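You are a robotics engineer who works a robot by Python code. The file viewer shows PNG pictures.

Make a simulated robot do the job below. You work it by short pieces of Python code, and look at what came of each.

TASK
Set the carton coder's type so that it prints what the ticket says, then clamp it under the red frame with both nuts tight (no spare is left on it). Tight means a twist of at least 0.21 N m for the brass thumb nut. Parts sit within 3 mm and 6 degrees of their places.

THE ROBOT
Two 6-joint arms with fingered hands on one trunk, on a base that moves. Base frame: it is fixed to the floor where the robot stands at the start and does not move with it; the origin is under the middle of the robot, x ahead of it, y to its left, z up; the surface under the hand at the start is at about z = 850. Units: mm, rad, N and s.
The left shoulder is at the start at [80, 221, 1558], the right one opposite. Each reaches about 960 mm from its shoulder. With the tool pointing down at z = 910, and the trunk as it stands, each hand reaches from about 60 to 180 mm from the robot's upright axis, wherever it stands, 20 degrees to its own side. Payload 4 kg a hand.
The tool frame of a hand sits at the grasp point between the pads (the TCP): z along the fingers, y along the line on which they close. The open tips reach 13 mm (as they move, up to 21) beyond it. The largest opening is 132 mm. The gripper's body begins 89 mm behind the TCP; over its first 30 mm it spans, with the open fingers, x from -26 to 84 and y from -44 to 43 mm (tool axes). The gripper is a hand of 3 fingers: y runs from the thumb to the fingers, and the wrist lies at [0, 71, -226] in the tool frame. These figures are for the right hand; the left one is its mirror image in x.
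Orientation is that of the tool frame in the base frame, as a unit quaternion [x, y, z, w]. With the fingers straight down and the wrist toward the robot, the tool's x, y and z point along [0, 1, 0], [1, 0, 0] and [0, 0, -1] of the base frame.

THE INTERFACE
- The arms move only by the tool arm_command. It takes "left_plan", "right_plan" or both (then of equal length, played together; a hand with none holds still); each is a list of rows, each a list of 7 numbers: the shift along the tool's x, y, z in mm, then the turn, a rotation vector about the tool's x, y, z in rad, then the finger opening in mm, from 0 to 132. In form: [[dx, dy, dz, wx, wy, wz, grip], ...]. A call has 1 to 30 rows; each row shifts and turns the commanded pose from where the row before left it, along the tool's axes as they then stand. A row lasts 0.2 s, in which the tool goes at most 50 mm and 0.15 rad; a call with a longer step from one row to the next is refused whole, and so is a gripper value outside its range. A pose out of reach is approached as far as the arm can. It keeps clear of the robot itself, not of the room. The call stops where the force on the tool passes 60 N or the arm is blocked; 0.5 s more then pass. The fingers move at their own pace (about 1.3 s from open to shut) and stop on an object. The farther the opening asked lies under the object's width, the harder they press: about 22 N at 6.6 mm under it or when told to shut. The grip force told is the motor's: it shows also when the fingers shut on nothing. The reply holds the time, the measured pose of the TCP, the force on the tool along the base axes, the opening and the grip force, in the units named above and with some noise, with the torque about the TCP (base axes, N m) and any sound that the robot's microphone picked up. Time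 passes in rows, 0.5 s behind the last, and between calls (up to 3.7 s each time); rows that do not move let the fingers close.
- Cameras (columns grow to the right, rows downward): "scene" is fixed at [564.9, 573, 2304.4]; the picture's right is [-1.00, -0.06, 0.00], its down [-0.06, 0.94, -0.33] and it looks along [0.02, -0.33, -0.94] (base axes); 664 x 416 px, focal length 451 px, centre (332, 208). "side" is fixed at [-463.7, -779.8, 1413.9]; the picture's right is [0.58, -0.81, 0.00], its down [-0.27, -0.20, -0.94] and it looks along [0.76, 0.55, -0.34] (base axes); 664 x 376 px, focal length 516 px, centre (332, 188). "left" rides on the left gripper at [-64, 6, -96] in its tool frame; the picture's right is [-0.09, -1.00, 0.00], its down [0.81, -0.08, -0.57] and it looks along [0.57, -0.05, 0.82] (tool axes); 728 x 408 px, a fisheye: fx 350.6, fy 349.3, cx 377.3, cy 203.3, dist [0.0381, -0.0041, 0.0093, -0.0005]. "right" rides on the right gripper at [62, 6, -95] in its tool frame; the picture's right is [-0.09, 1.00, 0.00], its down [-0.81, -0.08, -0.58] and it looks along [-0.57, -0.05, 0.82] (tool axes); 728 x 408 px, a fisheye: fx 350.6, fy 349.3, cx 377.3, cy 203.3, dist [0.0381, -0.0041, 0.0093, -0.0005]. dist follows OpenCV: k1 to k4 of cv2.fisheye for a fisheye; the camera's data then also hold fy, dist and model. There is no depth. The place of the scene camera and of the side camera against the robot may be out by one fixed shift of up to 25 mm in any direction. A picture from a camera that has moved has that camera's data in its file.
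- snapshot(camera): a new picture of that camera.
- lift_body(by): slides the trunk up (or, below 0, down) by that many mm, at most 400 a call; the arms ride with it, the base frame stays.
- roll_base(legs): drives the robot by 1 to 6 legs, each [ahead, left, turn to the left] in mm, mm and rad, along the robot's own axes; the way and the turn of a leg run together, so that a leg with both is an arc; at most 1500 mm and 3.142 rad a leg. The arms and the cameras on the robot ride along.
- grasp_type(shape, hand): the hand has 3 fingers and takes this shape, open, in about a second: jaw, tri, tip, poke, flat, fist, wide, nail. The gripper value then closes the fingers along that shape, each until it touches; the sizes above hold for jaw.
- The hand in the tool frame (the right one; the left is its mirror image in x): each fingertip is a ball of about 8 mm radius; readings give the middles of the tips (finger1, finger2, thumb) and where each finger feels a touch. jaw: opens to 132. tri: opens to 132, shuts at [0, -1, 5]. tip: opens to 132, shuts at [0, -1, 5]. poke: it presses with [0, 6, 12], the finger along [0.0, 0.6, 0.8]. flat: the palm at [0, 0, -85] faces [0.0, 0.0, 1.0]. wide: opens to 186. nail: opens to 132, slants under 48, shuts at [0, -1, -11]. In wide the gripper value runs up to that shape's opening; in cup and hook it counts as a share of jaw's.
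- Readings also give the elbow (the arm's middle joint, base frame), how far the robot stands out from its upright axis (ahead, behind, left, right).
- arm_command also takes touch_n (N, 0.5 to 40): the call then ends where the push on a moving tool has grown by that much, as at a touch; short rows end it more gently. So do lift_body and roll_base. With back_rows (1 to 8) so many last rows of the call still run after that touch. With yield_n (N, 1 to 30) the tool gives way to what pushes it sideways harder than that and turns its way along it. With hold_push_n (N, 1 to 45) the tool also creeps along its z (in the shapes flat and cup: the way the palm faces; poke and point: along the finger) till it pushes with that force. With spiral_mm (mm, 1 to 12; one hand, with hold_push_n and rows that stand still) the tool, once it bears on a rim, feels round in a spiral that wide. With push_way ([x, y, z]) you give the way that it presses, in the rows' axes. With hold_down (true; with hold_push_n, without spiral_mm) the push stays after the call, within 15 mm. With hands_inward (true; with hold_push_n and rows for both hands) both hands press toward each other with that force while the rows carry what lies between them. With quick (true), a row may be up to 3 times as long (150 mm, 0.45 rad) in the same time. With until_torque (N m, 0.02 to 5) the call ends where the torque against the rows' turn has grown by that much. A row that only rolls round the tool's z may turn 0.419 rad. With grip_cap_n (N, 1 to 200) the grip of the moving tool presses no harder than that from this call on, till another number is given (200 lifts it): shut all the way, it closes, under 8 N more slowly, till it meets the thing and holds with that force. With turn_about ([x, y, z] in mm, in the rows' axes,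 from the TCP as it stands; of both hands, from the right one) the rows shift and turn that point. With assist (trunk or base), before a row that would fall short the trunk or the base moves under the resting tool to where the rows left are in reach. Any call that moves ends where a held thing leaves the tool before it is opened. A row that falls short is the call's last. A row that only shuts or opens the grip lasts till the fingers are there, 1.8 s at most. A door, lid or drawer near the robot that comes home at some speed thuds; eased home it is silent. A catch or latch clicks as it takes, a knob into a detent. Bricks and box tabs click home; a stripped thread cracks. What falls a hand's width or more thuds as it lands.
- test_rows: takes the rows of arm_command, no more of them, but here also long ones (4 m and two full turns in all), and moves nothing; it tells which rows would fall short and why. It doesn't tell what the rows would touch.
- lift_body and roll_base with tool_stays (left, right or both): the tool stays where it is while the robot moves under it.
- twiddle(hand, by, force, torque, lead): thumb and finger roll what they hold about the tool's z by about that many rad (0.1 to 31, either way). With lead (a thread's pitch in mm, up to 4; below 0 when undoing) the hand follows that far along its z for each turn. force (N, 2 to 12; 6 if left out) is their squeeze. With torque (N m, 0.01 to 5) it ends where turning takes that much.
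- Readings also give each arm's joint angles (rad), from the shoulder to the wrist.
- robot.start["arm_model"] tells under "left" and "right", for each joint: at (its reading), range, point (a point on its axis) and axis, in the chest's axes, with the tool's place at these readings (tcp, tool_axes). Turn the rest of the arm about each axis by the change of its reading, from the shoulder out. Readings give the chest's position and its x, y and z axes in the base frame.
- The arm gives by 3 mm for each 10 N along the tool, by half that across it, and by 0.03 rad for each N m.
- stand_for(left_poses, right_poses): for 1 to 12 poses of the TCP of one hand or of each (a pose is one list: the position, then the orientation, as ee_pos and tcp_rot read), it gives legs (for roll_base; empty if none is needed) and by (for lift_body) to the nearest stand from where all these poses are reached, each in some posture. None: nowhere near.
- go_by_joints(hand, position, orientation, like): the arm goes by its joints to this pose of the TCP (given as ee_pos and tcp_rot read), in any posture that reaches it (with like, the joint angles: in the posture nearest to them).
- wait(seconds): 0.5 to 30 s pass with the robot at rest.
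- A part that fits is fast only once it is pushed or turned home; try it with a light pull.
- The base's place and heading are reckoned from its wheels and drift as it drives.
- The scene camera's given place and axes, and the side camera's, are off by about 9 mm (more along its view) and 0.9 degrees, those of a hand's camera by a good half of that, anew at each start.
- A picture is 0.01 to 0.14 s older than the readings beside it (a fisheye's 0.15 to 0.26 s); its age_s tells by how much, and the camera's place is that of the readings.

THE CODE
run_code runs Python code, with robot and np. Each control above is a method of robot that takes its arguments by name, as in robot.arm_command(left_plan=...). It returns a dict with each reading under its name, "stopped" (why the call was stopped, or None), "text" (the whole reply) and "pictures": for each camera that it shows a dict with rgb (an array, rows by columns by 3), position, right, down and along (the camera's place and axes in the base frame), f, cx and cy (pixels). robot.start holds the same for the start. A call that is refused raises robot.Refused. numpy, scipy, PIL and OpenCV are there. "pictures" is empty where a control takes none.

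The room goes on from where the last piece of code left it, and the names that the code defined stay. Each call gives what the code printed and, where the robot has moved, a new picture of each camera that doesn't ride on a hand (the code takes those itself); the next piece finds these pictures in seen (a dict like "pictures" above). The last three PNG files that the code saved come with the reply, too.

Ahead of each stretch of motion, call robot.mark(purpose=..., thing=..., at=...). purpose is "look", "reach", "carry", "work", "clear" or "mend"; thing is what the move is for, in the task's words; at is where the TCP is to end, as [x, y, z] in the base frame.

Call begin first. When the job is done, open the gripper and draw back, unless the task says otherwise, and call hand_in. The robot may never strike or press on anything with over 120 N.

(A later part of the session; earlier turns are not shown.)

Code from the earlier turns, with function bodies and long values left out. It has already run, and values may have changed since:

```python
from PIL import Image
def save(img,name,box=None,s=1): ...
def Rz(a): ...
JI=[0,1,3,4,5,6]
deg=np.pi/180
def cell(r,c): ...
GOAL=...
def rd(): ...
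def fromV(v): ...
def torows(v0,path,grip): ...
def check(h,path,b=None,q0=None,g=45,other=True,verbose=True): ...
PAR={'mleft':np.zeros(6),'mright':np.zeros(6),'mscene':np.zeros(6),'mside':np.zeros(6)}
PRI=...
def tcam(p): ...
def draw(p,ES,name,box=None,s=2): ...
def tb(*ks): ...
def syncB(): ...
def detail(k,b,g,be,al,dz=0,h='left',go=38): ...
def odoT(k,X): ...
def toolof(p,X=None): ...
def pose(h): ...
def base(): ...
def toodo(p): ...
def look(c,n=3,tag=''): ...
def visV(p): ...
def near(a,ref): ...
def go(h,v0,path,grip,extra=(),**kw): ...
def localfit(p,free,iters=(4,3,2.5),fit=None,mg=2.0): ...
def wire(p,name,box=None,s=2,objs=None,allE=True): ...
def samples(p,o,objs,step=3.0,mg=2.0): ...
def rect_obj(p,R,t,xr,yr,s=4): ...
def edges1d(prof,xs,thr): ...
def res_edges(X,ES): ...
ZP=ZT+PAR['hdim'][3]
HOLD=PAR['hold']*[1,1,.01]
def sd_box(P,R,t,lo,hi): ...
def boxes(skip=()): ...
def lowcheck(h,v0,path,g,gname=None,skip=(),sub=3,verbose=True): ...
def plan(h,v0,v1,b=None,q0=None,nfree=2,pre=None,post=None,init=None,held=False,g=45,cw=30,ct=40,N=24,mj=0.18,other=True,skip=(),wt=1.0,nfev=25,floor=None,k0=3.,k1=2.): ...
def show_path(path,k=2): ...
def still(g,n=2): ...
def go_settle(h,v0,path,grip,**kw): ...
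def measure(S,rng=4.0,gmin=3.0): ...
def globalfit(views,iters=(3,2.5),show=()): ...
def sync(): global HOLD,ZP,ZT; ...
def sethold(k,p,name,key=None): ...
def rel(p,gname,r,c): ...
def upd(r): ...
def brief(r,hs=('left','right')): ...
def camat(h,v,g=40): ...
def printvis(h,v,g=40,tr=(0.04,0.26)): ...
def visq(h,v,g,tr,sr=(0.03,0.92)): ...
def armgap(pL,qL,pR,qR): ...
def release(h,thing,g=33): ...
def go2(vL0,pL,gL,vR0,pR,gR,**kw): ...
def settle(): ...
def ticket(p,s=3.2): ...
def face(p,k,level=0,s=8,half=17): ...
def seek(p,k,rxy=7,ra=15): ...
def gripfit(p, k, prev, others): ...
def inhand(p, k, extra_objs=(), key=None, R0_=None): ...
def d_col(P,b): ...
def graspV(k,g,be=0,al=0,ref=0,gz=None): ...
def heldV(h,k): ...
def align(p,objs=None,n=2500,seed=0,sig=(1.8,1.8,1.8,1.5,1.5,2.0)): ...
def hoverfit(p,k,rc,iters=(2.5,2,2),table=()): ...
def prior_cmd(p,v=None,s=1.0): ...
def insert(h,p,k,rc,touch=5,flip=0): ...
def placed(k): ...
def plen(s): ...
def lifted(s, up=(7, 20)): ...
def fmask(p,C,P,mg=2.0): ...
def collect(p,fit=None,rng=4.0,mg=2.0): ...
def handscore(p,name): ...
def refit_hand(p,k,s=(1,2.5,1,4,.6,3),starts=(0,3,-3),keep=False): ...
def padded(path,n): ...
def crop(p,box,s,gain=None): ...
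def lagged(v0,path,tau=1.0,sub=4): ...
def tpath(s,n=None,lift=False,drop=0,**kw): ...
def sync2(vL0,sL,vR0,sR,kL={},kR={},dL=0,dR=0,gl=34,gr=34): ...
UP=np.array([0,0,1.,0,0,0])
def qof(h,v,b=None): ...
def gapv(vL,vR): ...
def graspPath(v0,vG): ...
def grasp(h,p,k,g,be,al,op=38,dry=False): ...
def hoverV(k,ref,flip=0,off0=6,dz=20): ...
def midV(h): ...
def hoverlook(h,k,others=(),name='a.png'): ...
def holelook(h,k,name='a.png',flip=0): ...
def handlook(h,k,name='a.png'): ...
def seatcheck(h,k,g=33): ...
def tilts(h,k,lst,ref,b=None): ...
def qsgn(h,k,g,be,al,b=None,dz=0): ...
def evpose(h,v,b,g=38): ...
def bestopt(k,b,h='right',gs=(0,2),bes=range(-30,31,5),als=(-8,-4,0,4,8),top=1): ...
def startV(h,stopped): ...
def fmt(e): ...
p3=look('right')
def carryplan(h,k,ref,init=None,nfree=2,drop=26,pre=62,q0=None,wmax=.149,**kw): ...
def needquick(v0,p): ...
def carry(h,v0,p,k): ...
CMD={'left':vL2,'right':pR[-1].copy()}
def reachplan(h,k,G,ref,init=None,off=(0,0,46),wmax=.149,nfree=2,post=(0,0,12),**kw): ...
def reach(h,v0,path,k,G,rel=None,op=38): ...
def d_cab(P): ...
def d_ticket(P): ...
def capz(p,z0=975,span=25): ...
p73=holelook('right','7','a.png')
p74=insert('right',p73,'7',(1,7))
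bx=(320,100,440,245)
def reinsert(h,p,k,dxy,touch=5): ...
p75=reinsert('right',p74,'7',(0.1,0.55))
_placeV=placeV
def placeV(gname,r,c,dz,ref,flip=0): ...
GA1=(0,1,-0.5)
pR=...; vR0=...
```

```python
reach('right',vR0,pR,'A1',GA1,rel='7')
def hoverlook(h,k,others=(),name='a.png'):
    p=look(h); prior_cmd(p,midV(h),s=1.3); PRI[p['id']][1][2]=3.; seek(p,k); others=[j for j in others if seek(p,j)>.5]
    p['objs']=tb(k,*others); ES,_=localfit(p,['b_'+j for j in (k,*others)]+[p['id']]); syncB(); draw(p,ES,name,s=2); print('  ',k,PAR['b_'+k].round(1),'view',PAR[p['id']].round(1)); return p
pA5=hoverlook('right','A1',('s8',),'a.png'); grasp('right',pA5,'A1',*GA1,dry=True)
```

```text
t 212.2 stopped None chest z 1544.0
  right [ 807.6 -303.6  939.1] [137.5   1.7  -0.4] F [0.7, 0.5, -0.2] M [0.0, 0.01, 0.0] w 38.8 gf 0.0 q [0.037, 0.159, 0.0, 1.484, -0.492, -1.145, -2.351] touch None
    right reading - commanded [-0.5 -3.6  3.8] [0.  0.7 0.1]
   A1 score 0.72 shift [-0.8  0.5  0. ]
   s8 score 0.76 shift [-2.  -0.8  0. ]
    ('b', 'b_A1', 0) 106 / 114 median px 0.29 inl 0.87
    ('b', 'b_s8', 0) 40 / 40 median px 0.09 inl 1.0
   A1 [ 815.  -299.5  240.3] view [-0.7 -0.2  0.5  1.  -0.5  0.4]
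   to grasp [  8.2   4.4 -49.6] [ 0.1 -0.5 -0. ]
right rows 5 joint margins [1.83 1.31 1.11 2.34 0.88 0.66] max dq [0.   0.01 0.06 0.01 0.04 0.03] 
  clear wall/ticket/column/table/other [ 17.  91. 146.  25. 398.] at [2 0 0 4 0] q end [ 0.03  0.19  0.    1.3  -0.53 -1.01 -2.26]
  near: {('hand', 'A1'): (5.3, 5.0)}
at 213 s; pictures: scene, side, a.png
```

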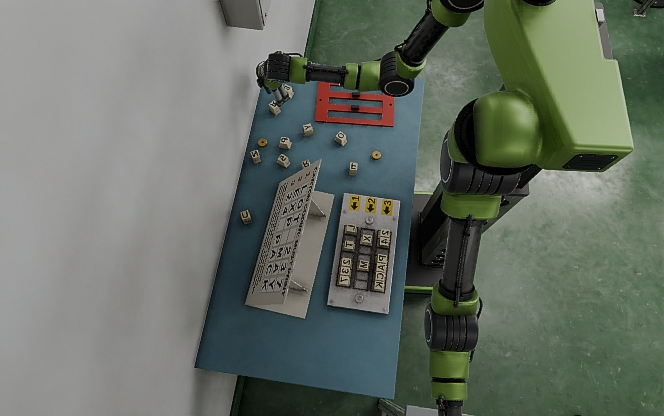

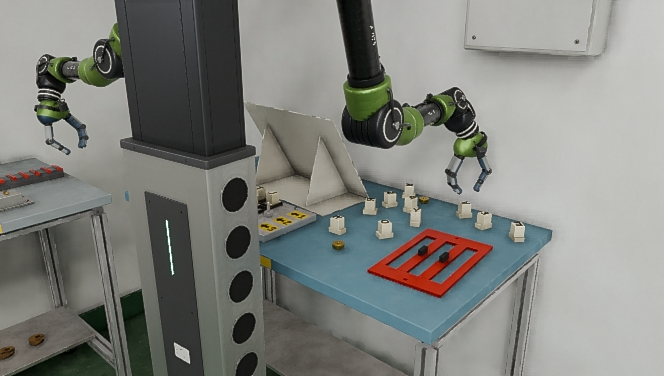

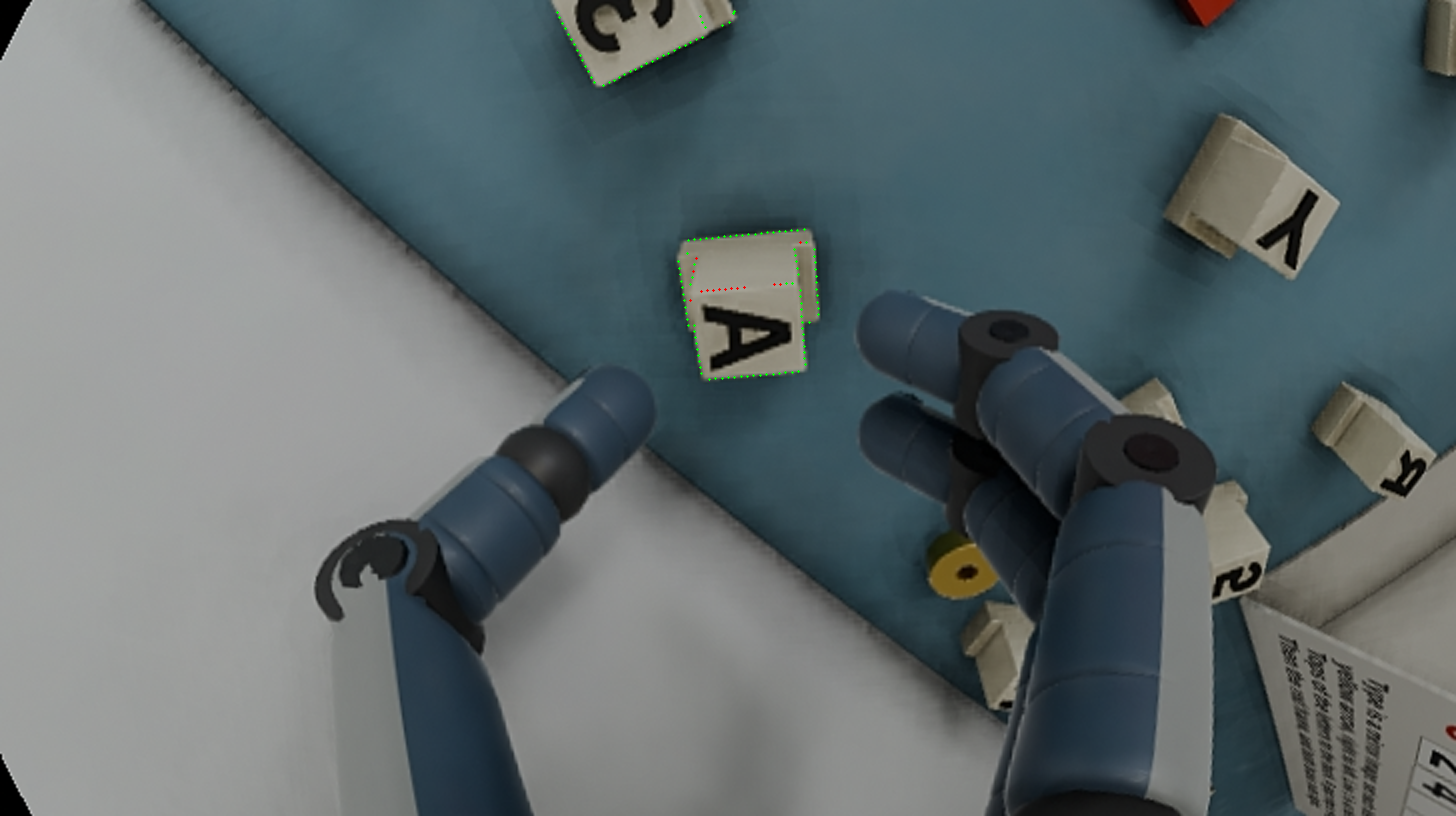

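```python
r=grasp('right',pA5,'A1',*GA1); pA6=handlook('right','A1')
vR0,pR=carryplan('right','A1',0,init=[[720,-240,975,1.9,0,-.1],[560,-90,975,1.2,0,-.4],[470,110,975,.5,0,-.3]],pre=[-6,0,58]); seatcheck('right','A1',31)
```

```text
to grasp [  8.2   4.4 -49.6] [ 0.1 -0.5 -0. ]
t 214.9 stopped None chest z 1544.0
  right [ 815.8 -299.1  889.1] [137.5   1.1  -0.4] F [-0.08, 0.0, -0.11] M [-0.02, 0.02, 0.02] w 24.4 gf 12.2 q [0.03, 0.194, 0.0, 1.293, -0.531, -1.005, -2.255] touch [[11.8, 14.2, 5.2], [-12.3, 14.2, 5.6], [-0.1, -13.2, 2.7]]
    ('g', 'g_A1') 288 / 300 median px 0.32 inl 0.78
   in hand A1 [-0.6  -0.01  8.42  2.74  0.73  0.44] from [-0.06  0.27  7.74]
wmax 0.149
right rows 28 joint margins [0.67 0.88 0.48 2.23 0.17 0.69] max dq [0.13 0.12 0.19 0.1  0.17 0.28] 
  clear wall/ticket/column/table/other [ 18.  40.  89.  32. 169.] at [ 0 12 18  0 21] q end [-1.17  0.6   0.    0.79  0.63 -1.61  1.21]
right rows 32 joint margins [0.68 0.89 0.49 2.23 0.16 0.7 ] max dq [0.13 0.12 0.17 0.1  0.15 0.28] 
  clear wall/ticket/column/table/other [ 18.  39.  89.  29. 171.] at [ 0 13 19  0 23] q end [-1.17  0.6   0.    0.79  0.63 -1.61  1.21]
  near: {('load', 'M'): (8.8, 28.0), ('load', 'walls'): (9.0, 28.0), ('hand', 'M'): (11.5, 28.0)}
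  near: {('load', 'M'): (6.8, 25.7), ('load', 'walls'): (9.1, 32.0), ('hand', 'M'): (11.5, 32.0)}
[[ 815.   -300.    896.    138.      1.     -0.      0.03    0.18    1.33   -0.52   -1.03   -2.28]
 [ 810.   -296.    930.    136.      1.     -1.      0.03    0.16    1.46   -0.49   -1.14   -2.31]
 [ 771.   -260.   1001.    126.     -3.     -7.     -0.01    0.1     1.76   -0.44   -1.47   -2.21]
 [ 725.   -208.   1038.    111.     -7.    -14.     -0.08    0.02    1.97   -0.4    -1.73   -1.94]
 [ 678.   -150.   1027.     96.     -9.    -22.     -0.19   -0.11    2.07   -0.33   -1.83   -1.56]
 [ 633.    -87.    996.     80.     -8.    -29.     -0.38   -0.23    2.08   -0.24   -1.83   -1.06]
 [ 595.    -23.    973.     63.     -5.    -34.     -0.62   -0.27    2.04   -0.13   -1.82   -0.51]
 [ 563.     42.    964.     48.     -0.    -35.     -0.87   -0.23    1.97   -0.     -1.83    0.04]
 [ 534.    109.    965.     32.      4.    -33.     -1.06   -0.11    1.87    0.13   -1.83    0.53]
 [ 509.    180.    971.     16.      6.    -26.     -1.17    0.09    1.68    0.26   -1.83    0.94]
 [ 492.    246.    975.      4.      4.    -15.     -1.19    0.32    1.39    0.45   -1.82    1.2 ]
 [ 483.    293.    965.     -4.      1.     -4.     -1.17    0.53    1.02    0.62   -1.73    1.29]
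 [ 482.    299.    946.     -5.      1.     -2.     -1.17    0.57    0.89    0.64   -1.67    1.26]
 [ 482.    299.    930.     -5.      1.     -2.     -1.17    0.59    0.81    0.63   -1.62    1.22]]
every row is in reach
right 
   at the seat {('hand', '7'): (3.9, 1.0), ('hand', 'M'): (2.9, 0.7), ('hand', '3'): (3.6, 1.0), ('hand', 'C'): (2.0, 1.0), ('hand', '2b'): (4.3, 1.0), ('hand', 'K'): (10.6, 1.0), ('hand', 'A2'): (9.8, 1.0)}
at 215 s; pictures: scene, side, a.png
```

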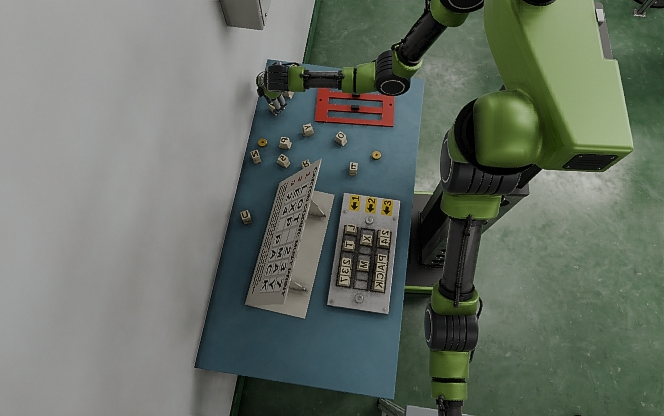

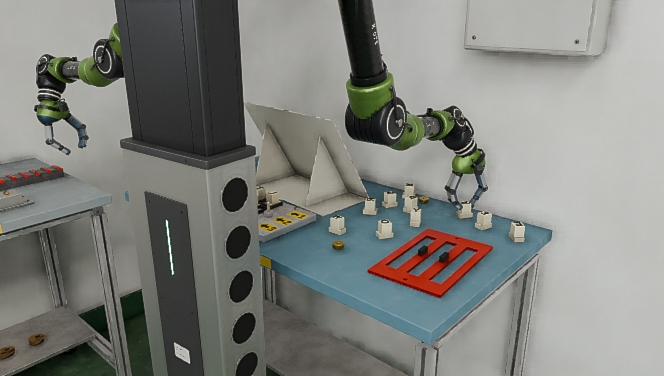

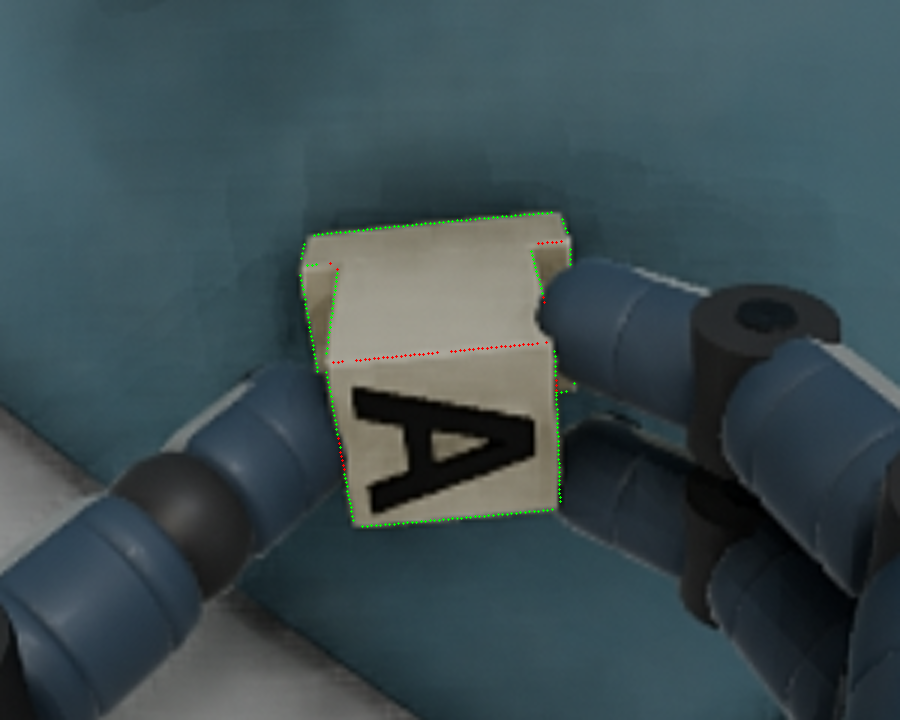

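```python
def tidy(v0,p,k,dy=0,z0=975):
    p=capz(p,z0); n=len(p); p[:,1]+=np.interp(np.arange(n),[n-10,n-6,n-4,n-1],[0,dy,dy,0]); p[:,2]+=np.interp(np.arange(n),[n-8,n-5,n-1],[0,4,0])
    qs,cl=check('right',p,g=28); o=lowcheck('right',v0,lagged(v0,p),26,'g_'+k,skip=(k,))
    t=robot.test_rows(right_plan=torows(v0,p,12))['text'][:21]; print(t); assert t.startswith('every row') and min([x[0] for x in o.values()]+[12])>6 and cl[:,1].min()>25; return p
pR=tidy(vR0,pR,'A1',3)
carry('right',vR0,pR,'A1'); pA7=holelook('right','A1','a.png'); seatcheck('right','A1',31)
```

```text
right rows 28 joint margins [0.67 0.88 0.5  2.22 0.17 0.69] max dq [0.13 0.12 0.2  0.1  0.17 0.28] 
  clear wall/ticket/column/table/other [ 18.  40.  89.  32. 167.] at [ 0 12 18  0 22] q end [-1.17  0.6   0.    0.79  0.63 -1.61  1.21]
  near: {('load', 'M'): (8.8, 32.0), ('load', 'walls'): (9.1, 32.0), ('hand', 'M'): (11.6, 32.0)}
every row is in reach
t 221.0 stopped None chest z 1542.4
  right [482.1 298.5 927.9] [-5.2  0.7 -2.2] F [0.1, -0.5, 0.1] M [-0.02, 0.01, -0.02] w 23.0 gf 12.2 q [-1.164, 0.597, 0.0, 0.798, 0.63, -1.606, 1.206] touch [[12.0, 13.8, 5.1], [-11.1, 13.7, 4.7], [-0.9, -13.6, 4.2]]
    right reading - commanded [ 0.1 -0.2  1. ] [ 0.   0.1 -0.1]
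   align (array([-1.2,  0.2, -2.6,  0.5, -0.4,  0.1]), 12.8)
   ['hold 173/305 0.22', 'b_M 34/36 0.28', 'b_K 107/118 0.36', 'b_3 23/26 0.22', 'b_2a 33/46 0.56', 'b_T 40/41 0.21', 'b_P2 39/47 0.40', 'b_L 31/34 0.42', 'b_7 104/118 0.33', 'b_C 52/59 0.22', 'b_X 68/71 0.37', 'b_4 52/77 0.47', 'g_A1 273/301 0.36']
   view [-0.6  0.9 -1.9  0.4  0.8 -0.3] hand [-0.6  -0.65  8.69  0.98  0.81 -0.27] block vs pocket (array([ 0.33,  8.1 , 18.75]), array([ 0.31, -0.89,  0.34]))
   at the seat {('hand', '7'): (3.7, 1.0), ('hand', 'M'): (3.5, 1.0), ('hand', '3'): (2.9, 1.0), ('hand', 'C'): (3.1, 1.0), ('hand', '2b'): (3.0, 1.0), ('hand', 'K'): (11.2, 1.0), ('hand', 'A2'): (10.7, 1.0)}
at 221 s; pictures: scene, side, a.png
```

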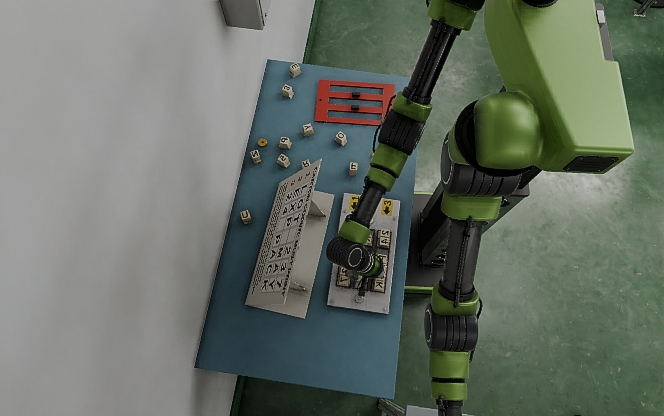

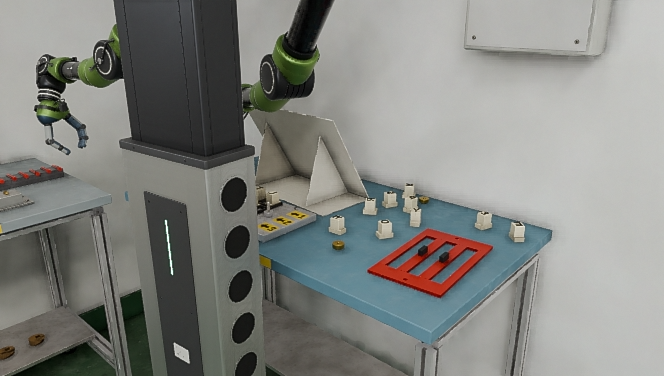

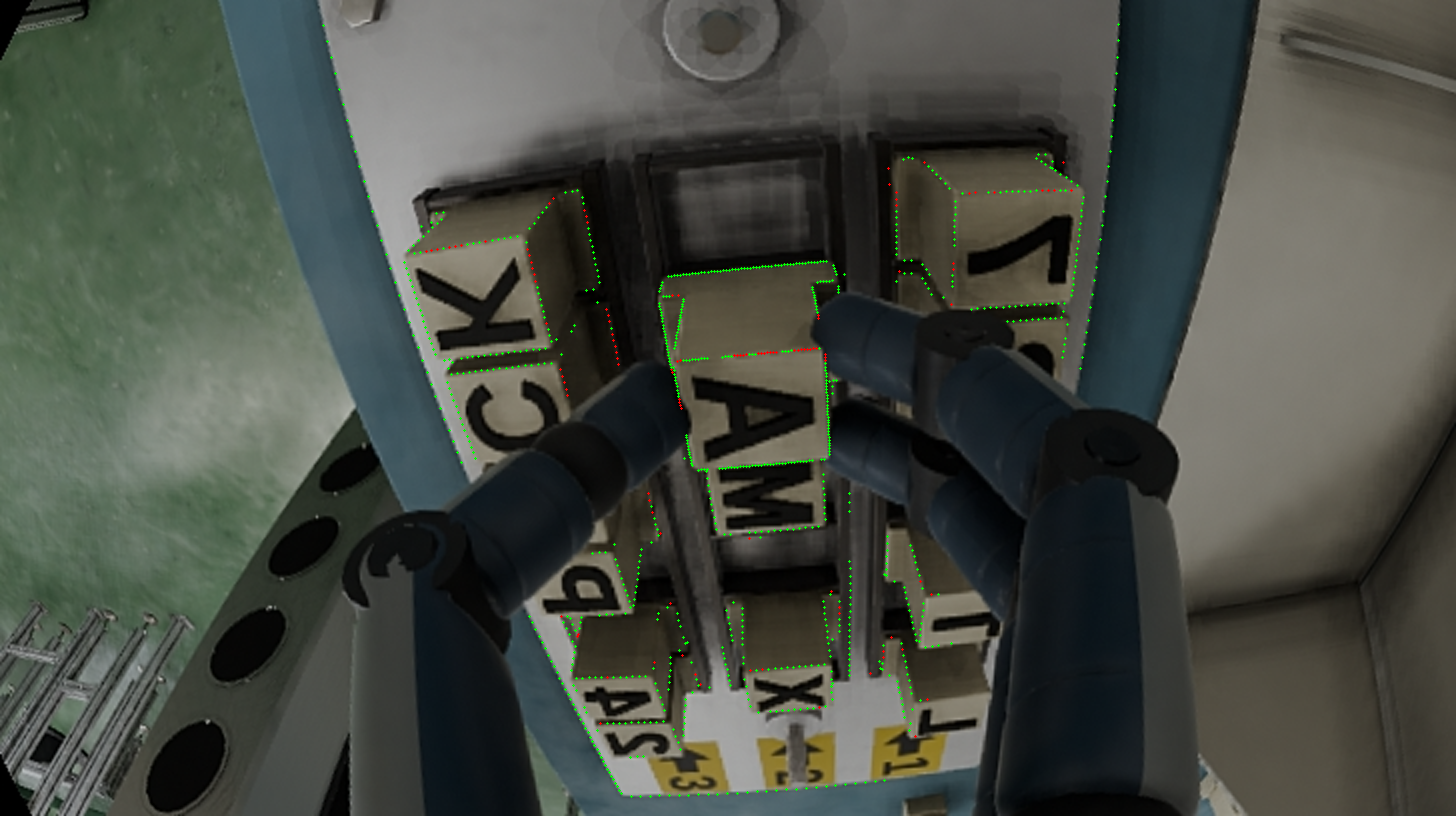

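```python
settle(); pA8=look('right'); prior_cmd(pA8,visV(pA7),s=1.0); ES=hoverfit(pA8,'A1',(2,6)); print(visV(pA8)-visV(pA7))
```

```text
align (array([-0.8,  1. , -2.1,  0.2, -0.1,  0.3]), 13.1)
   ['hold 171/303 0.25', 'b_M 34/36 0.27', 'b_K 106/117 0.36', 'b_3 24/26 0.27', 'b_2a 33/46 0.57', 'b_T 41/41 0.24', 'b_P2 39/47 0.33', 'b_L 32/34 0.38', 'b_7 105/117 0.30', 'b_C 52/59 0.24', 'b_X 68/71 0.41', 'b_4 50/77 0.50', 'b_A2 1/6 0.98', 'g_A1 271/302 0.38']
   view [-0.4  0.9 -1.8  0.5  1.  -0.3] hand [-0.61 -0.63  8.71  1.08  0.8  -0.25] block vs pocket (array([ 0.38,  8.01, 18.79]), array([ 0.32, -0.8 ,  0.32]))
[ 0.0741969  -0.09423301  0.06356746 -0.0001332   0.00033068  0.0005937 ]
at 222 s; pictures: scene, side
```

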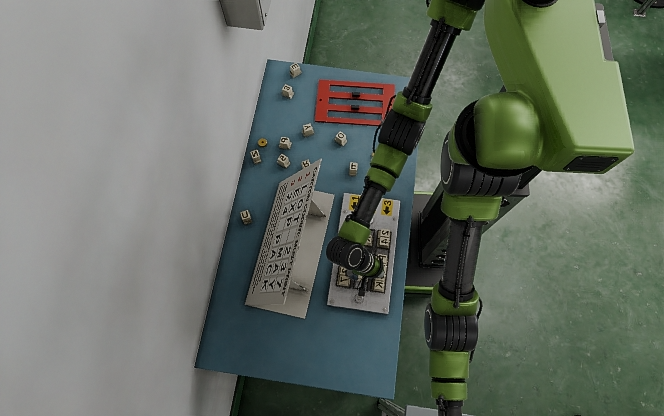

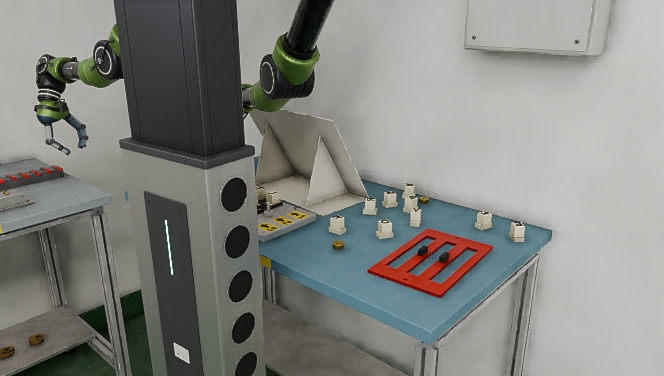

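```python
pA9=insert('right',pA8,'A1',(2,6)); STOP=bool(rd()['stopped']); save(crop(pA9,(150,0,600,330),3),'b.png')
```

```text
correction [-0.61 -8.12 -4.79] [-0.33 -0.32  0.8 ]
t 223.9 stopped None chest z 1542.4
  right [483.8 292.1 911.2] [-5.8  0.2 -1.3] F [-0.2, -0.8, 2.7] M [0.0, 0.01, -0.01] w 22.7 gf 11.8 q [-1.155, 0.609, 0.0, 0.717, 0.639, -1.562, 1.171] touch [[12.1, 12.8, 5.1], [-12.1, 12.5, 4.5], [-0.1, -12.9, 4.2]]
   after: z reading over seat 4.0 block vs pocket (array([ 0.35, -1.01,  0.94]), array([-0.06,  0.01, -0.21])) px 0.57
at 224 s; pictures: scene, side, b.png
```

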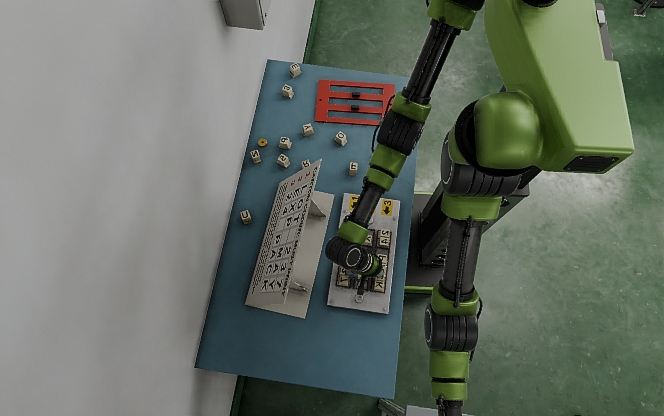

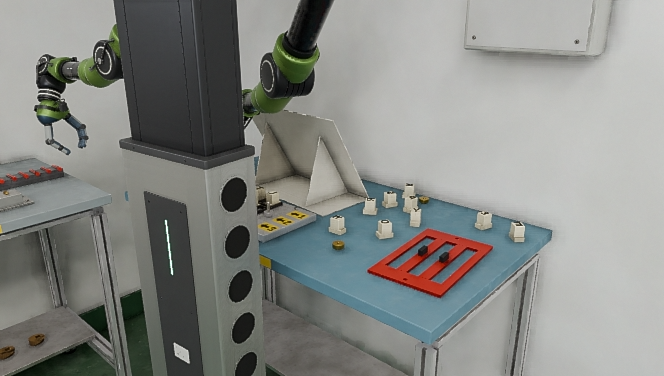

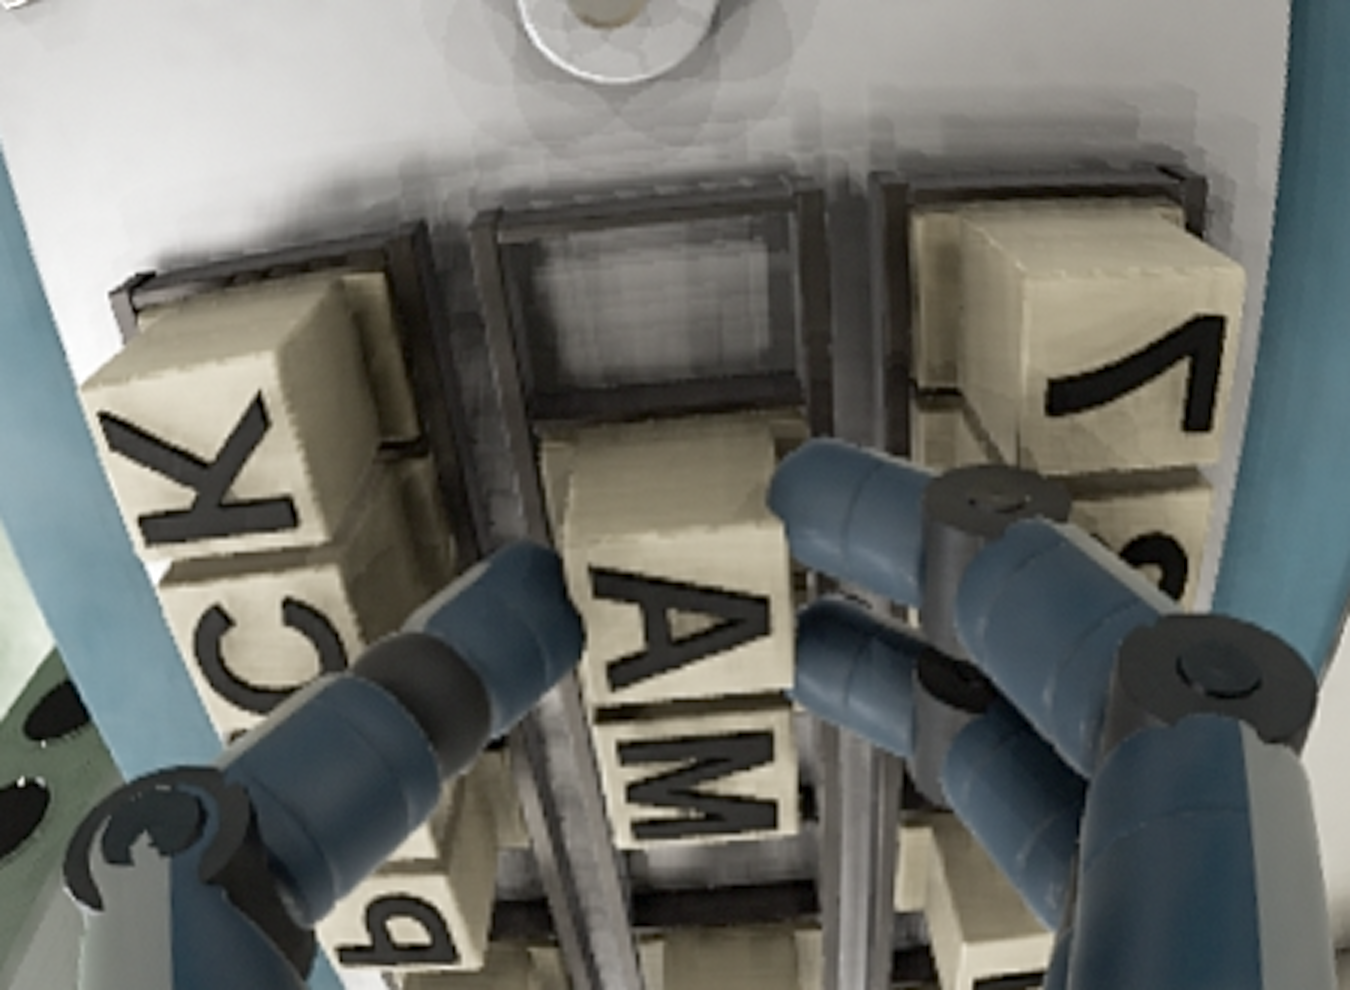

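```python
placed('A1')
tilts('right','E',[(0,0,0),(0,0,-2),(0,3,-2),(0,-3,-2),(0,5,0),(0,-5,0),(0,0,-4)],0)
tilts('right','Y',[(2,0,0),(2,-3,0),(2,0,2),(0,0,0),(0,0,-3),(0,5,-3),(0,-5,-3)],0)
```

```text
0 0 0 yaw 39.0 [(0.27, 4, 20, 127), (0.13, 4, 19, 76), (0.18, 4, 330, 42), (0.06, 4, 330, 58)] {} {'X': 2.2, 'L': 2.3, '2a': 2.8}
0 0 -2 yaw 39.0 [(0.28, 4, 26, 125), (0.14, 4, 24, 75), (0.2, 4, 337, 50), (0.08, 4, 337, 65)] {} {'X': 2.4, 'L': 3.0, '2a': 1.8}
0 3 -2 yaw 39.0 [(0.27, 4, 17, 126), (0.12, 4, 16, 76), (0.22, 4, 338, 49), (0.11, 4, 337, 64)] {} {'X': 2.3, 'L': 2.3, '2a': 1.6}
0 -3 -2 yaw 39.0 [(0.29, 4, 34, 125), (0.16, 4, 33, 75), (0.17, 4, 337, 50), (0.05, 4, 337, 66)] {} {'X': 2.5, 'L': 2.3, '2a': 1.6}
0 5 0 yaw 39.0 [(0.26, 4, 6, 124), (0.11, 4, 5, 78), (0.22, 4, 330, 41), (0.11, 4, 330, 56)] {} {'X': 2.1, 'L': 1.3, '2a': 2.4}
0 -5 0 yaw 39.0 [(0.29, 4, 34, 128), (0.16, 4, 33, 77), (0.14, 4, 330, 43), (0.03, 4, 330, 58)] {} {'X': 2.4, 'L': 1.2, '2a': 2.4}
0 0 -4 yaw 39.0 [(0.29, 4, 31, 124), (0.15, 4, 30, 73), (0.21, 4, 345, 57), (0.09, 4, 345, 73)] {} {'X': 2.5, 'L': 3.7, '2a': 0.6}
2 0 0 yaw -159.0 [(0.36, 5, 145, 165), (0.31, 5, 145, 172), (0.37, 2, 393, 114), (0.46, 0, 393, 142)] {} {'A1': 2.7, '7': 3.2, 'C': 2.5, 'K': 2.2}
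2 -3 0 yaw -159.0 [(0.4, 5, 144, 172), (0.34, 5, 144, 172), (0.47, 2, 393, 114), (0.47, 0, 393, 142)] {} {'A1': 2.8, '7': 3.0, 'C': 1.7, 'K': 1.6}
2 0 2 yaw -159.0 [(0.39, 5, 146, 167), (0.34, 5, 146, 174), (0.35, 2, 395, 115), (0.45, 0, 395, 142)] {} {'A1': 2.5, '7': 3.8, 'C': 1.4, 'K': 1.1}
0 0 0 yaw 21.0 [(-0.17, 4, 93, 124), (-0.31, 4, 94, 107), None, (0.35, 4, 330, 68)] {} {'A1': 2.7, '7': 2.4, '3': 2.9, 'K': 3.1}
0 0 -3 yaw 21.0 [(-0.13, 4, 104, 126), (-0.28, 4, 105, 107), (0.09, 2, 341, 65), (0.36, 4, 341, 79)] {} {'A1': 2.9, '7': 3.4, '3': 3.9, 'K': 1.5}
0 5 -3 yaw 21.0 [(-0.14, 4, 96, 135), (-0.29, 4, 97, 99), (0.34, 2, 342, 64), (0.38, 4, 341, 77)] {} {'A1': 3.0, '7': 2.3, '3': 2.5, 'K': 0.9}
0 -5 -3 yaw 21.0 [(-0.12, 4, 113, 119), (-0.26, 4, 113, 119), None, (0.27, 2, 341, 80)] {} {'A1': 2.8, '7': 2.3, '3': 4.3, 'K': 0.9}
at 224 s; pictures: none, as the robot has not moved
```

```python
GE=(0,0,-2)
vR0,pR=reachplan('right','E',GE,0,init=[[470,100,945,0,0,-.25],[530,-130,945,.15,0,-.5],[660,-370,945,.5,0,-.3]],off=(-4,0,46),post=(-4,0,8),mj=.15)
vG=graspV('E',*GE,0); v1=np.r_[cell(2,1)+[0,-6,58],HOLD[2],0,-2*deg]; q0=qof('right',vG)
s2=plan('right',vG,v1+UP*15,q0=q0,pre=[-5,0,55],post=[0,-15,22],init=[[660,-360,965,.5,0,-.3],[520,-130,965,.15,0,-.5],[465,40,970,0,0,-.3]],held=True,g=28,other=True,floor=ZP+54,mj=.15)
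p2=tpath(s2,lift=True,drop=15); qs,_=check('right',p2,q0=q0,g=28); print(np.c_[p2[:,:3].round(),(p2[:,3:]/deg).round(),np.round(qs,2)[:,JI]])
```

```text
wmax 0.149
right rows 22 joint margins [0.71 0.76 0.5  2.22 0.14 1.75] max dq [0.18 0.15 0.27 0.08 0.08 0.28] 
  clear wall/ticket/column/table/other [ 29.  56.  66.  50. 188.] at [21  0 13  0  1] q end [ 0.39  0.37  0.    1.18 -0.6  -1.86 -1.15]
right rows 26 joint margins [0.71 0.77 0.51 2.22 0.13 1.75] max dq [0.18 0.12 0.21 0.08 0.07 0.27] 
  clear wall/ticket/column/table/other [ 29.  56.  65.  46. 191.] at [25  0 14  0  2] q end [ 0.39  0.37  0.    1.18 -0.6  -1.86 -1.15]
  near: {('hand', 'A1'): (2.5, 0.0), ('hand', '7'): (2.9, 0.0), ('hand', 'M'): (3.4, 0.0), ('hand', '3'): (2.0, 0.0), ('hand', 'C'): (2.3, 0.0), ('hand', '2b'): (2.0, 0.0), ('hand', 'K'): (10.7, 0.0), ('hand', 'A2'): (10.3, 0.0)}
  near: {('hand', 'A1'): (2.5, 0.0), ('hand', '7'): (2.9, 0.0), ('hand', 'M'): (3.4, 0.0), ('hand', '3'): (2.0, 0.0), ('hand', 'C'): (2.3, 0.0), ('hand', '2b'): (2.0, 0.0), ('hand', 'K'): (10.7, 0.0), ('hand', 'A2'): (10.3, 0.0)}
[[ 482.    293.    913.     -6.      1.     -1.     -1.15    0.58    0.77    0.65   -1.59    1.19]
 [ 486.    275.    937.     -5.      1.     -3.     -1.15    0.48    1.02    0.62   -1.7     1.25]
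 [ 503.    187.    944.     -2.      3.    -12.     -1.1     0.2     1.48    0.48   -1.82    1.21]
 [ 523.     98.    943.      3.      4.    -20.     -1.02   -0.03    1.76    0.34   -1.86    1.04]
 [ 545.     10.    944.      8.      3.    -26.     -0.86   -0.23    1.94    0.22   -1.86    0.76]
 [ 571.    -77.    945.     16.      2.    -29.     -0.59   -0.36    2.05    0.09   -1.86    0.33]
 [ 602.   -162.    945.     25.     -1.    -29.     -0.22   -0.38    2.06   -0.05   -1.86   -0.21]
 [ 637.   -246.    944.     34.     -3.    -27.      0.08   -0.28    1.98   -0.19   -1.86   -0.71]
 [ 675.   -328.    942.     41.     -4.    -21.      0.27   -0.1     1.83   -0.33   -1.84   -1.04]
 [ 715.   -410.    941.     43.     -3.    -11.      0.36    0.13    1.56   -0.49   -1.86   -1.18]
 [ 743.   -459.    938.     40.     -1.     -3.      0.38    0.33    1.27   -0.59   -1.87   -1.17]]
every row is in reach
right 
right rows 25 joint margins [0.8  0.63 0.33 2.22 0.09 1.61] max dq [0.2  0.14 0.31 0.12 0.08 0.35] 
  clear wall/ticket/column/table/other [ 25.  51.  39.  32. 255.] at [ 1  3  8  0 18] q end [-1.06  0.13  0.    1.5   0.63 -1.87  1.27]
[[ 753.   -467.    895.     39.      0.     -2.      0.38    0.41    1.01   -0.58   -1.75   -1.07]
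 [ 753.   -467.    908.     39.      0.     -2.      0.38    0.4     1.06   -0.59   -1.79   -1.1 ]
 [ 747.   -463.    930.     40.     -1.     -3.      0.38    0.34    1.22   -0.59   -1.84   -1.16]
 [ 729.   -448.    969.     44.     -5.     -7.      0.38    0.21    1.53   -0.59   -1.87   -1.27]
 [ 706.   -426.   1001.     48.     -9.    -12.      0.39    0.07    1.8    -0.54   -1.87   -1.35]
 [ 680.   -397.   1024.     50.    -12.    -17.      0.39   -0.06    2.01   -0.47   -1.86   -1.37]
 [ 653.   -360.   1029.     49.    -13.    -22.      0.36   -0.19    2.15   -0.4    -1.84   -1.31]
 [ 630.   -322.   1020.     45.    -13.    -25.      0.29   -0.3     2.21   -0.35   -1.83   -1.15]
 [ 609.   -284.   1005.     40.    -11.    -27.      0.19   -0.39    2.23   -0.3    -1.83   -0.94]
 [ 590.   -246.    989.     33.     -8.    -29.      0.05   -0.46    2.23   -0.24   -1.85   -0.67]
 [ 571.   -207.    975.     26.     -5.    -30.     -0.12   -0.5     2.22   -0.15   -1.86   -0.36]
 [ 553.   -166.    966.     19.     -2.    -30.     -0.32   -0.52    2.2    -0.04   -1.87   -0.01]
 [ 535.   -125.    962.     11.      1.    -29.     -0.52   -0.52    2.19    0.08   -1.85    0.34]
 [ 518.    -82.    964.      4.      4.    -28.     -0.7    -0.49    2.18    0.19   -1.82    0.67]
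 [ 502.    -40.    968.     -3.      7.    -26.     -0.86   -0.43    2.16    0.27   -1.78    0.96]
 [ 487.      3.    973.     -9.      9.    -23.     -0.98   -0.36    2.13    0.33   -1.75    1.19]
 [ 474.     47.    978.    -13.      9.    -19.     -1.06   -0.27    2.07    0.4    -1.74    1.34]
 [ 467.     90.    976.    -13.      7.    -13.     -1.07   -0.13    1.95    0.51   -1.8     1.39]
 [ 466.    120.    966.     -9.      3.     -7.     -1.06    0.      1.78    0.6    -1.88    1.36]
 [ 468.    138.    953.     -6.      1.     -3.     -1.05    0.09    1.63    0.64   -1.92    1.32]
 [ 468.    147.    941.     -5.      0.     -2.     -1.06    0.13    1.54    0.64   -1.9     1.3 ]
 [ 468.    147.    938.     -5.      0.     -2.     -1.06    0.13    1.53    0.64   -1.89    1.29]
 [ 468.    147.    932.     -5.      0.     -2.     -1.06    0.13    1.52    0.64   -1.88    1.28]
 [ 468.    147.    928.     -5.      0.     -2.     -1.06    0.13    1.5     0.63   -1.87    1.27]
 [ 468.    147.    926.     -5.      0.     -2.     -1.06    0.13    1.5     0.63   -1.87    1.27]]
at 224 s; pictures: scene, side
```

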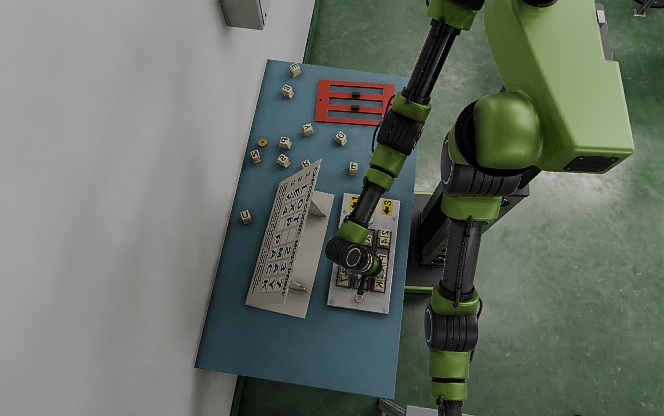

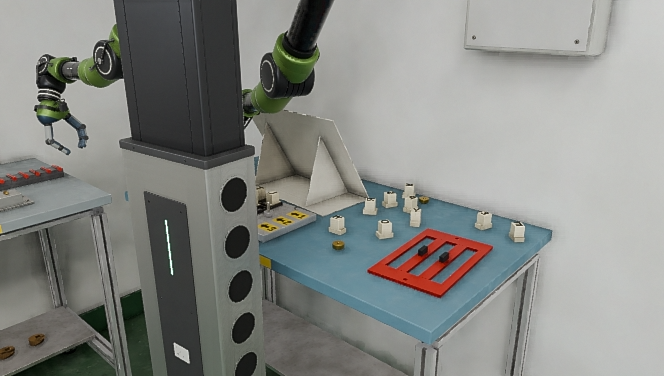

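```python
reach('right',vR0,pR,'E',GE,rel='A1')
pE=hoverlook('right','E',('s8',),'a.png'); Image.fromarray(face(pE,'E',s=16)).save('b.png'); grasp('right',pE,'E',*GE,dry=True)
```

```text
t 230.0 stopped None chest z 1543.1
  right [ 748.3 -466.8  940.6] [39.1 -0.2 -2.1] F [-0.1, 0.1, -0.1] M [-0.03, 0.05, 0.02] w 38.1 gf 0.1 q [0.38, 0.367, 0.0, 1.206, -0.597, -1.874, -1.154] touch None
    right reading - commanded [-0.8 -0.2  6.2] [ 0.2 -0.4 -0.1]
   E score 0.77 shift [-0.8  1.8  0. ]
   s8 score 0.74 shift [0.5 0.5 0. ]
    ('b', 'b_E', 0) 119 / 119 median px 0.27 inl 0.95
    ('b', 'b_s8', 0) 65 / 67 median px 0.16 inl 0.75
   E [ 752.7 -464.5   68. ] view [-0.6 -0.3  0.4 -0.2  0.4 -0.3]
   to grasp [  3.9   2.1 -52. ] [-0.2  0.2  0.1]
right rows 5 joint margins [1.49 1.52 0.96 2.27 0.14 1.86] max dq [0.   0.01 0.07 0.01 0.05 0.03] 
  clear wall/ticket/column/table/other [ 27.  81. 167.  25. 414.] at [2 0 0 4 0] q end [ 0.37  0.41  0.    0.99 -0.57 -1.74 -1.05]
  near: {('hand', 'E'): (5.3, 5.0)}
at 230 s; pictures: scene, side, a.png, b.png
```

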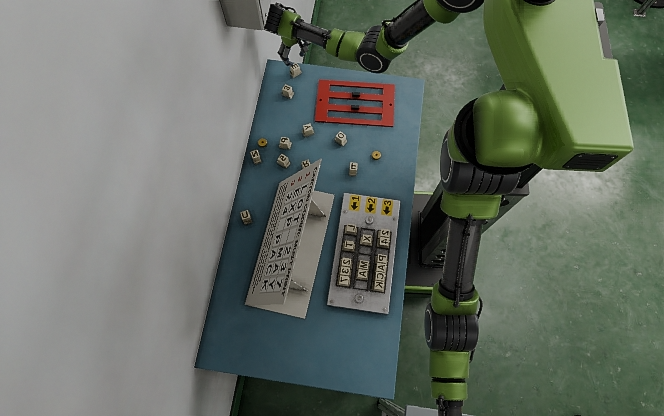

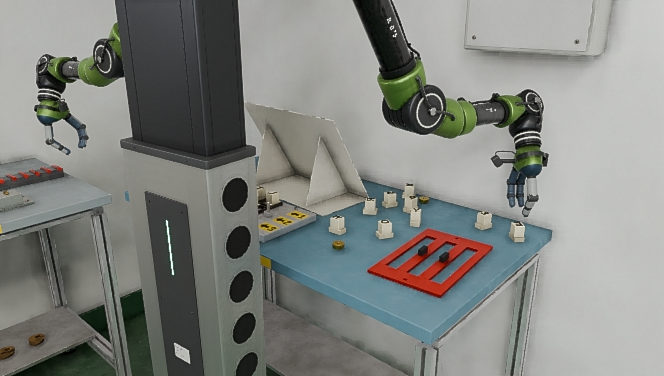

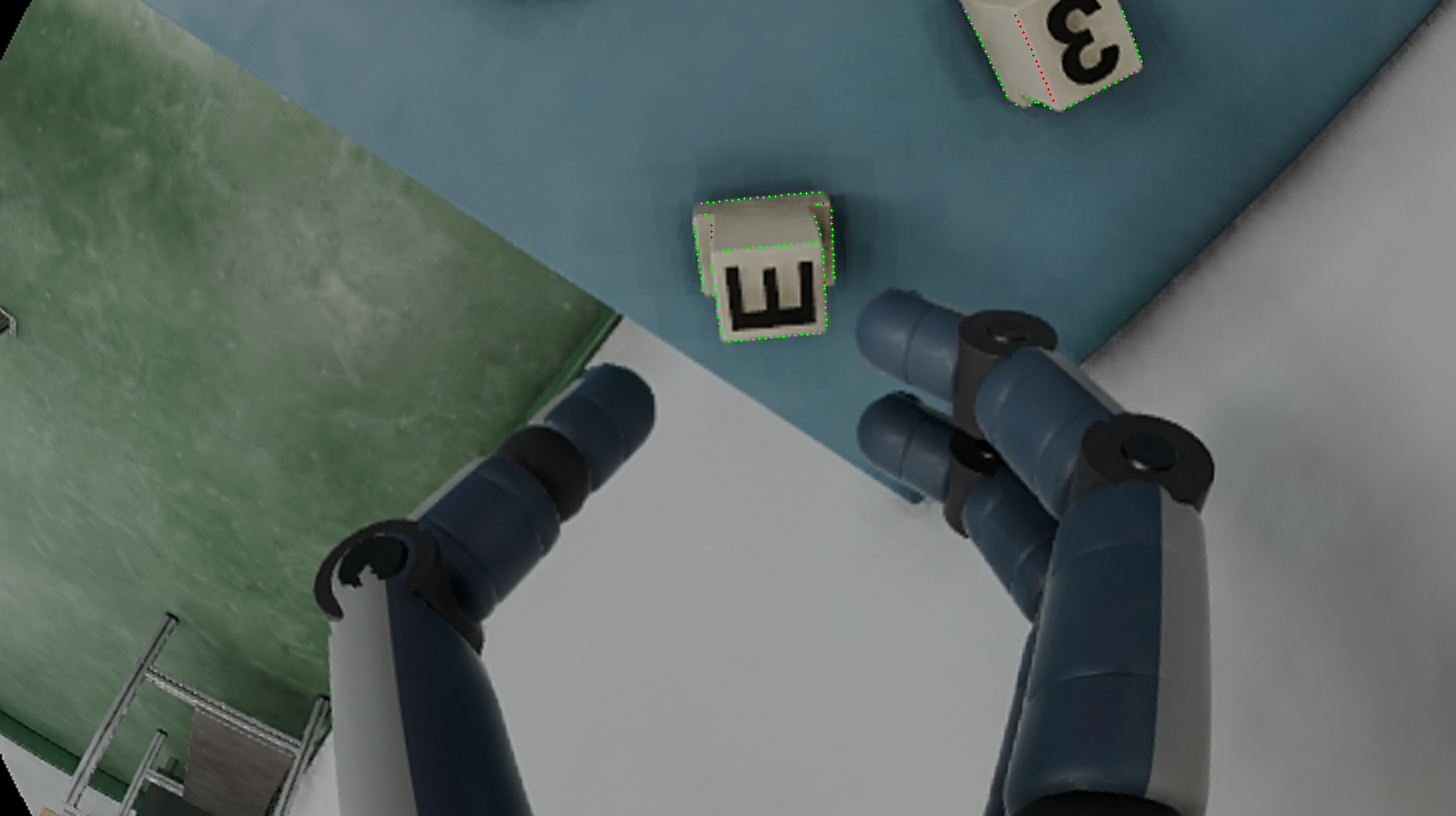

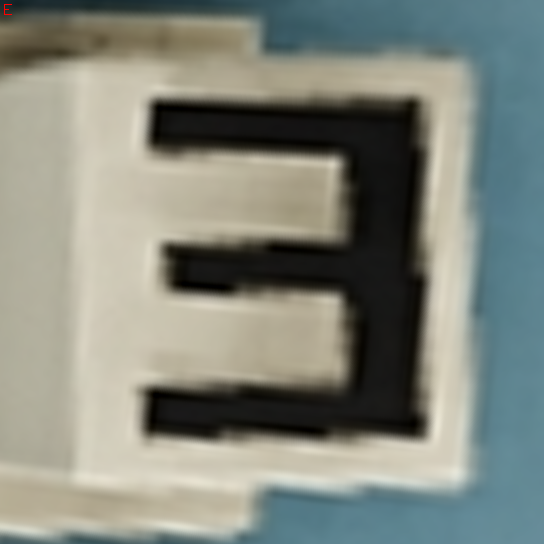

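```python
r=grasp('right',pE,'E',*GE); pE2=handlook('right','E')
vR0=heldV('right','E'); v1=hoverV('E',0)
s2=plan('right',vR0,v1+UP*15,pre=[-5,0,55],post=[0,-15,22],init=[[660,-360,965,.5,0,-.3],[520,-130,965,.15,0,-.5],[465,40,970,0,0,-.3]],held=True,g=28,other=True,floor=ZP+54,mj=.15)
pR=capz(tpath(s2,lift=True,drop=15),970,20); qs,_=check('right',pR,g=28); print(np.c_[pR[:,:3].round(),(pR[:,3:]/deg).round(),np.round(qs,2)[:,JI]][::2])
lowcheck('right',vR0,pR,26,'g_E',skip=('E',)); lowcheck('right',vR0,lagged(vR0,pR),26,'g_E',skip=('E',)); print(robot.test_rows(right_plan=torows(vR0,pR,12))['text'][:21]); seatcheck('right','E',31)
Image.fromarray(np.hstack([face(pE,'s8',s=16),face(p3,'3',s=16) if False else face(pE,'s8',s=16)[::-1,::-1]])).save('b.png')
```

```text
to grasp [  3.9   2.1 -52. ] [-0.2  0.2  0.1]
t 232.8 stopped None chest z 1543.1
  right [ 753.9 -464.8  888.2] [38.7 -0.  -2. ] F [0.05, 0.02, -0.09] M [-0.05, 0.0, 0.04] w 24.0 gf 12.1 q [0.374, 0.421, 0.0, 0.969, -0.569, -1.731, -1.037] touch [[11.8, 13.6, 5.2], [-11.3, 13.9, 4.2], [0.7, -13.2, 3.8]]
    ('g', 'g_E') 296 / 311 median px 0.23 inl 0.95
   in hand E [ 1.01 -0.53  6.77  0.28  0.24 -0.06] from [0.   0.19 7.58]
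right rows 25 joint margins [0.8  0.66 0.39 2.22 0.1  1.6 ] max dq [0.19 0.14 0.31 0.1  0.07 0.32] 
  clear wall/ticket/column/table/other [ 27.  53.  48.  31. 256.] at [ 1 24  8  0 18] q end [-1.07  0.13  0.    1.49  0.63 -1.86  1.27]
[[ 752.   -465.    894.     39.      0.     -2.      0.37    0.4     1.02   -0.58   -1.76   -1.06]
 [ 747.   -461.    928.     40.     -1.     -3.      0.38    0.33    1.23   -0.58   -1.84   -1.14]
 [ 709.   -412.    982.     44.     -8.    -15.      0.37    0.05    1.77   -0.47   -1.86   -1.24]
 [ 661.   -340.    984.     40.     -9.    -24.      0.3    -0.19    2.02   -0.33   -1.84   -1.06]
 [ 617.   -266.    974.     30.     -7.    -28.      0.12   -0.37    2.13   -0.22   -1.85   -0.69]
 [ 576.   -190.    964.     19.     -2.    -30.     -0.2    -0.48    2.17   -0.07   -1.87   -0.14]
 [ 539.   -112.    965.      6.      3.    -29.     -0.58   -0.48    2.18    0.13   -1.85    0.5 ]
 [ 506.    -32.    973.     -6.      7.    -25.     -0.88   -0.4     2.15    0.29   -1.79    1.04]
 [ 479.     51.    980.    -14.      9.    -18.     -1.05   -0.23    2.05    0.42   -1.76    1.36]
 [ 468.    120.    965.    -10.      3.     -6.     -1.06    0.02    1.75    0.6    -1.88    1.37]
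 [ 468.    146.    940.     -5.     -0.     -2.     -1.07    0.13    1.53    0.64   -1.89    1.3 ]
 [ 468.    146.    931.     -5.     -0.     -2.     -1.07    0.13    1.5     0.63   -1.87    1.29]
 [ 468.    146.    925.     -5.     -0.     -2.     -1.07    0.13    1.49    0.63   -1.86    1.27]]
  near: {('load', 'X'): (9.0, 25.0), ('load', 'walls'): (9.0, 25.0), ('hand', 'X'): (10.7, 25.0)}
  near: {('load', 'stud'): (9.3, 20.7), ('load', 'X'): (9.0, 29.0), ('load', 'walls'): (9.0, 29.0), ('hand', 'X'): (10.7, 28.7)}
every row is in reach
   at the seat {('hand', 'X'): (3.2, 1.0), ('hand', 'L'): (2.3, 1.0), ('hand', '2a'): (1.5, 1.0), ('hand', '4'): (10.8, 1.0)}
at 233 s; pictures: scene, side, a.png, b.png
```

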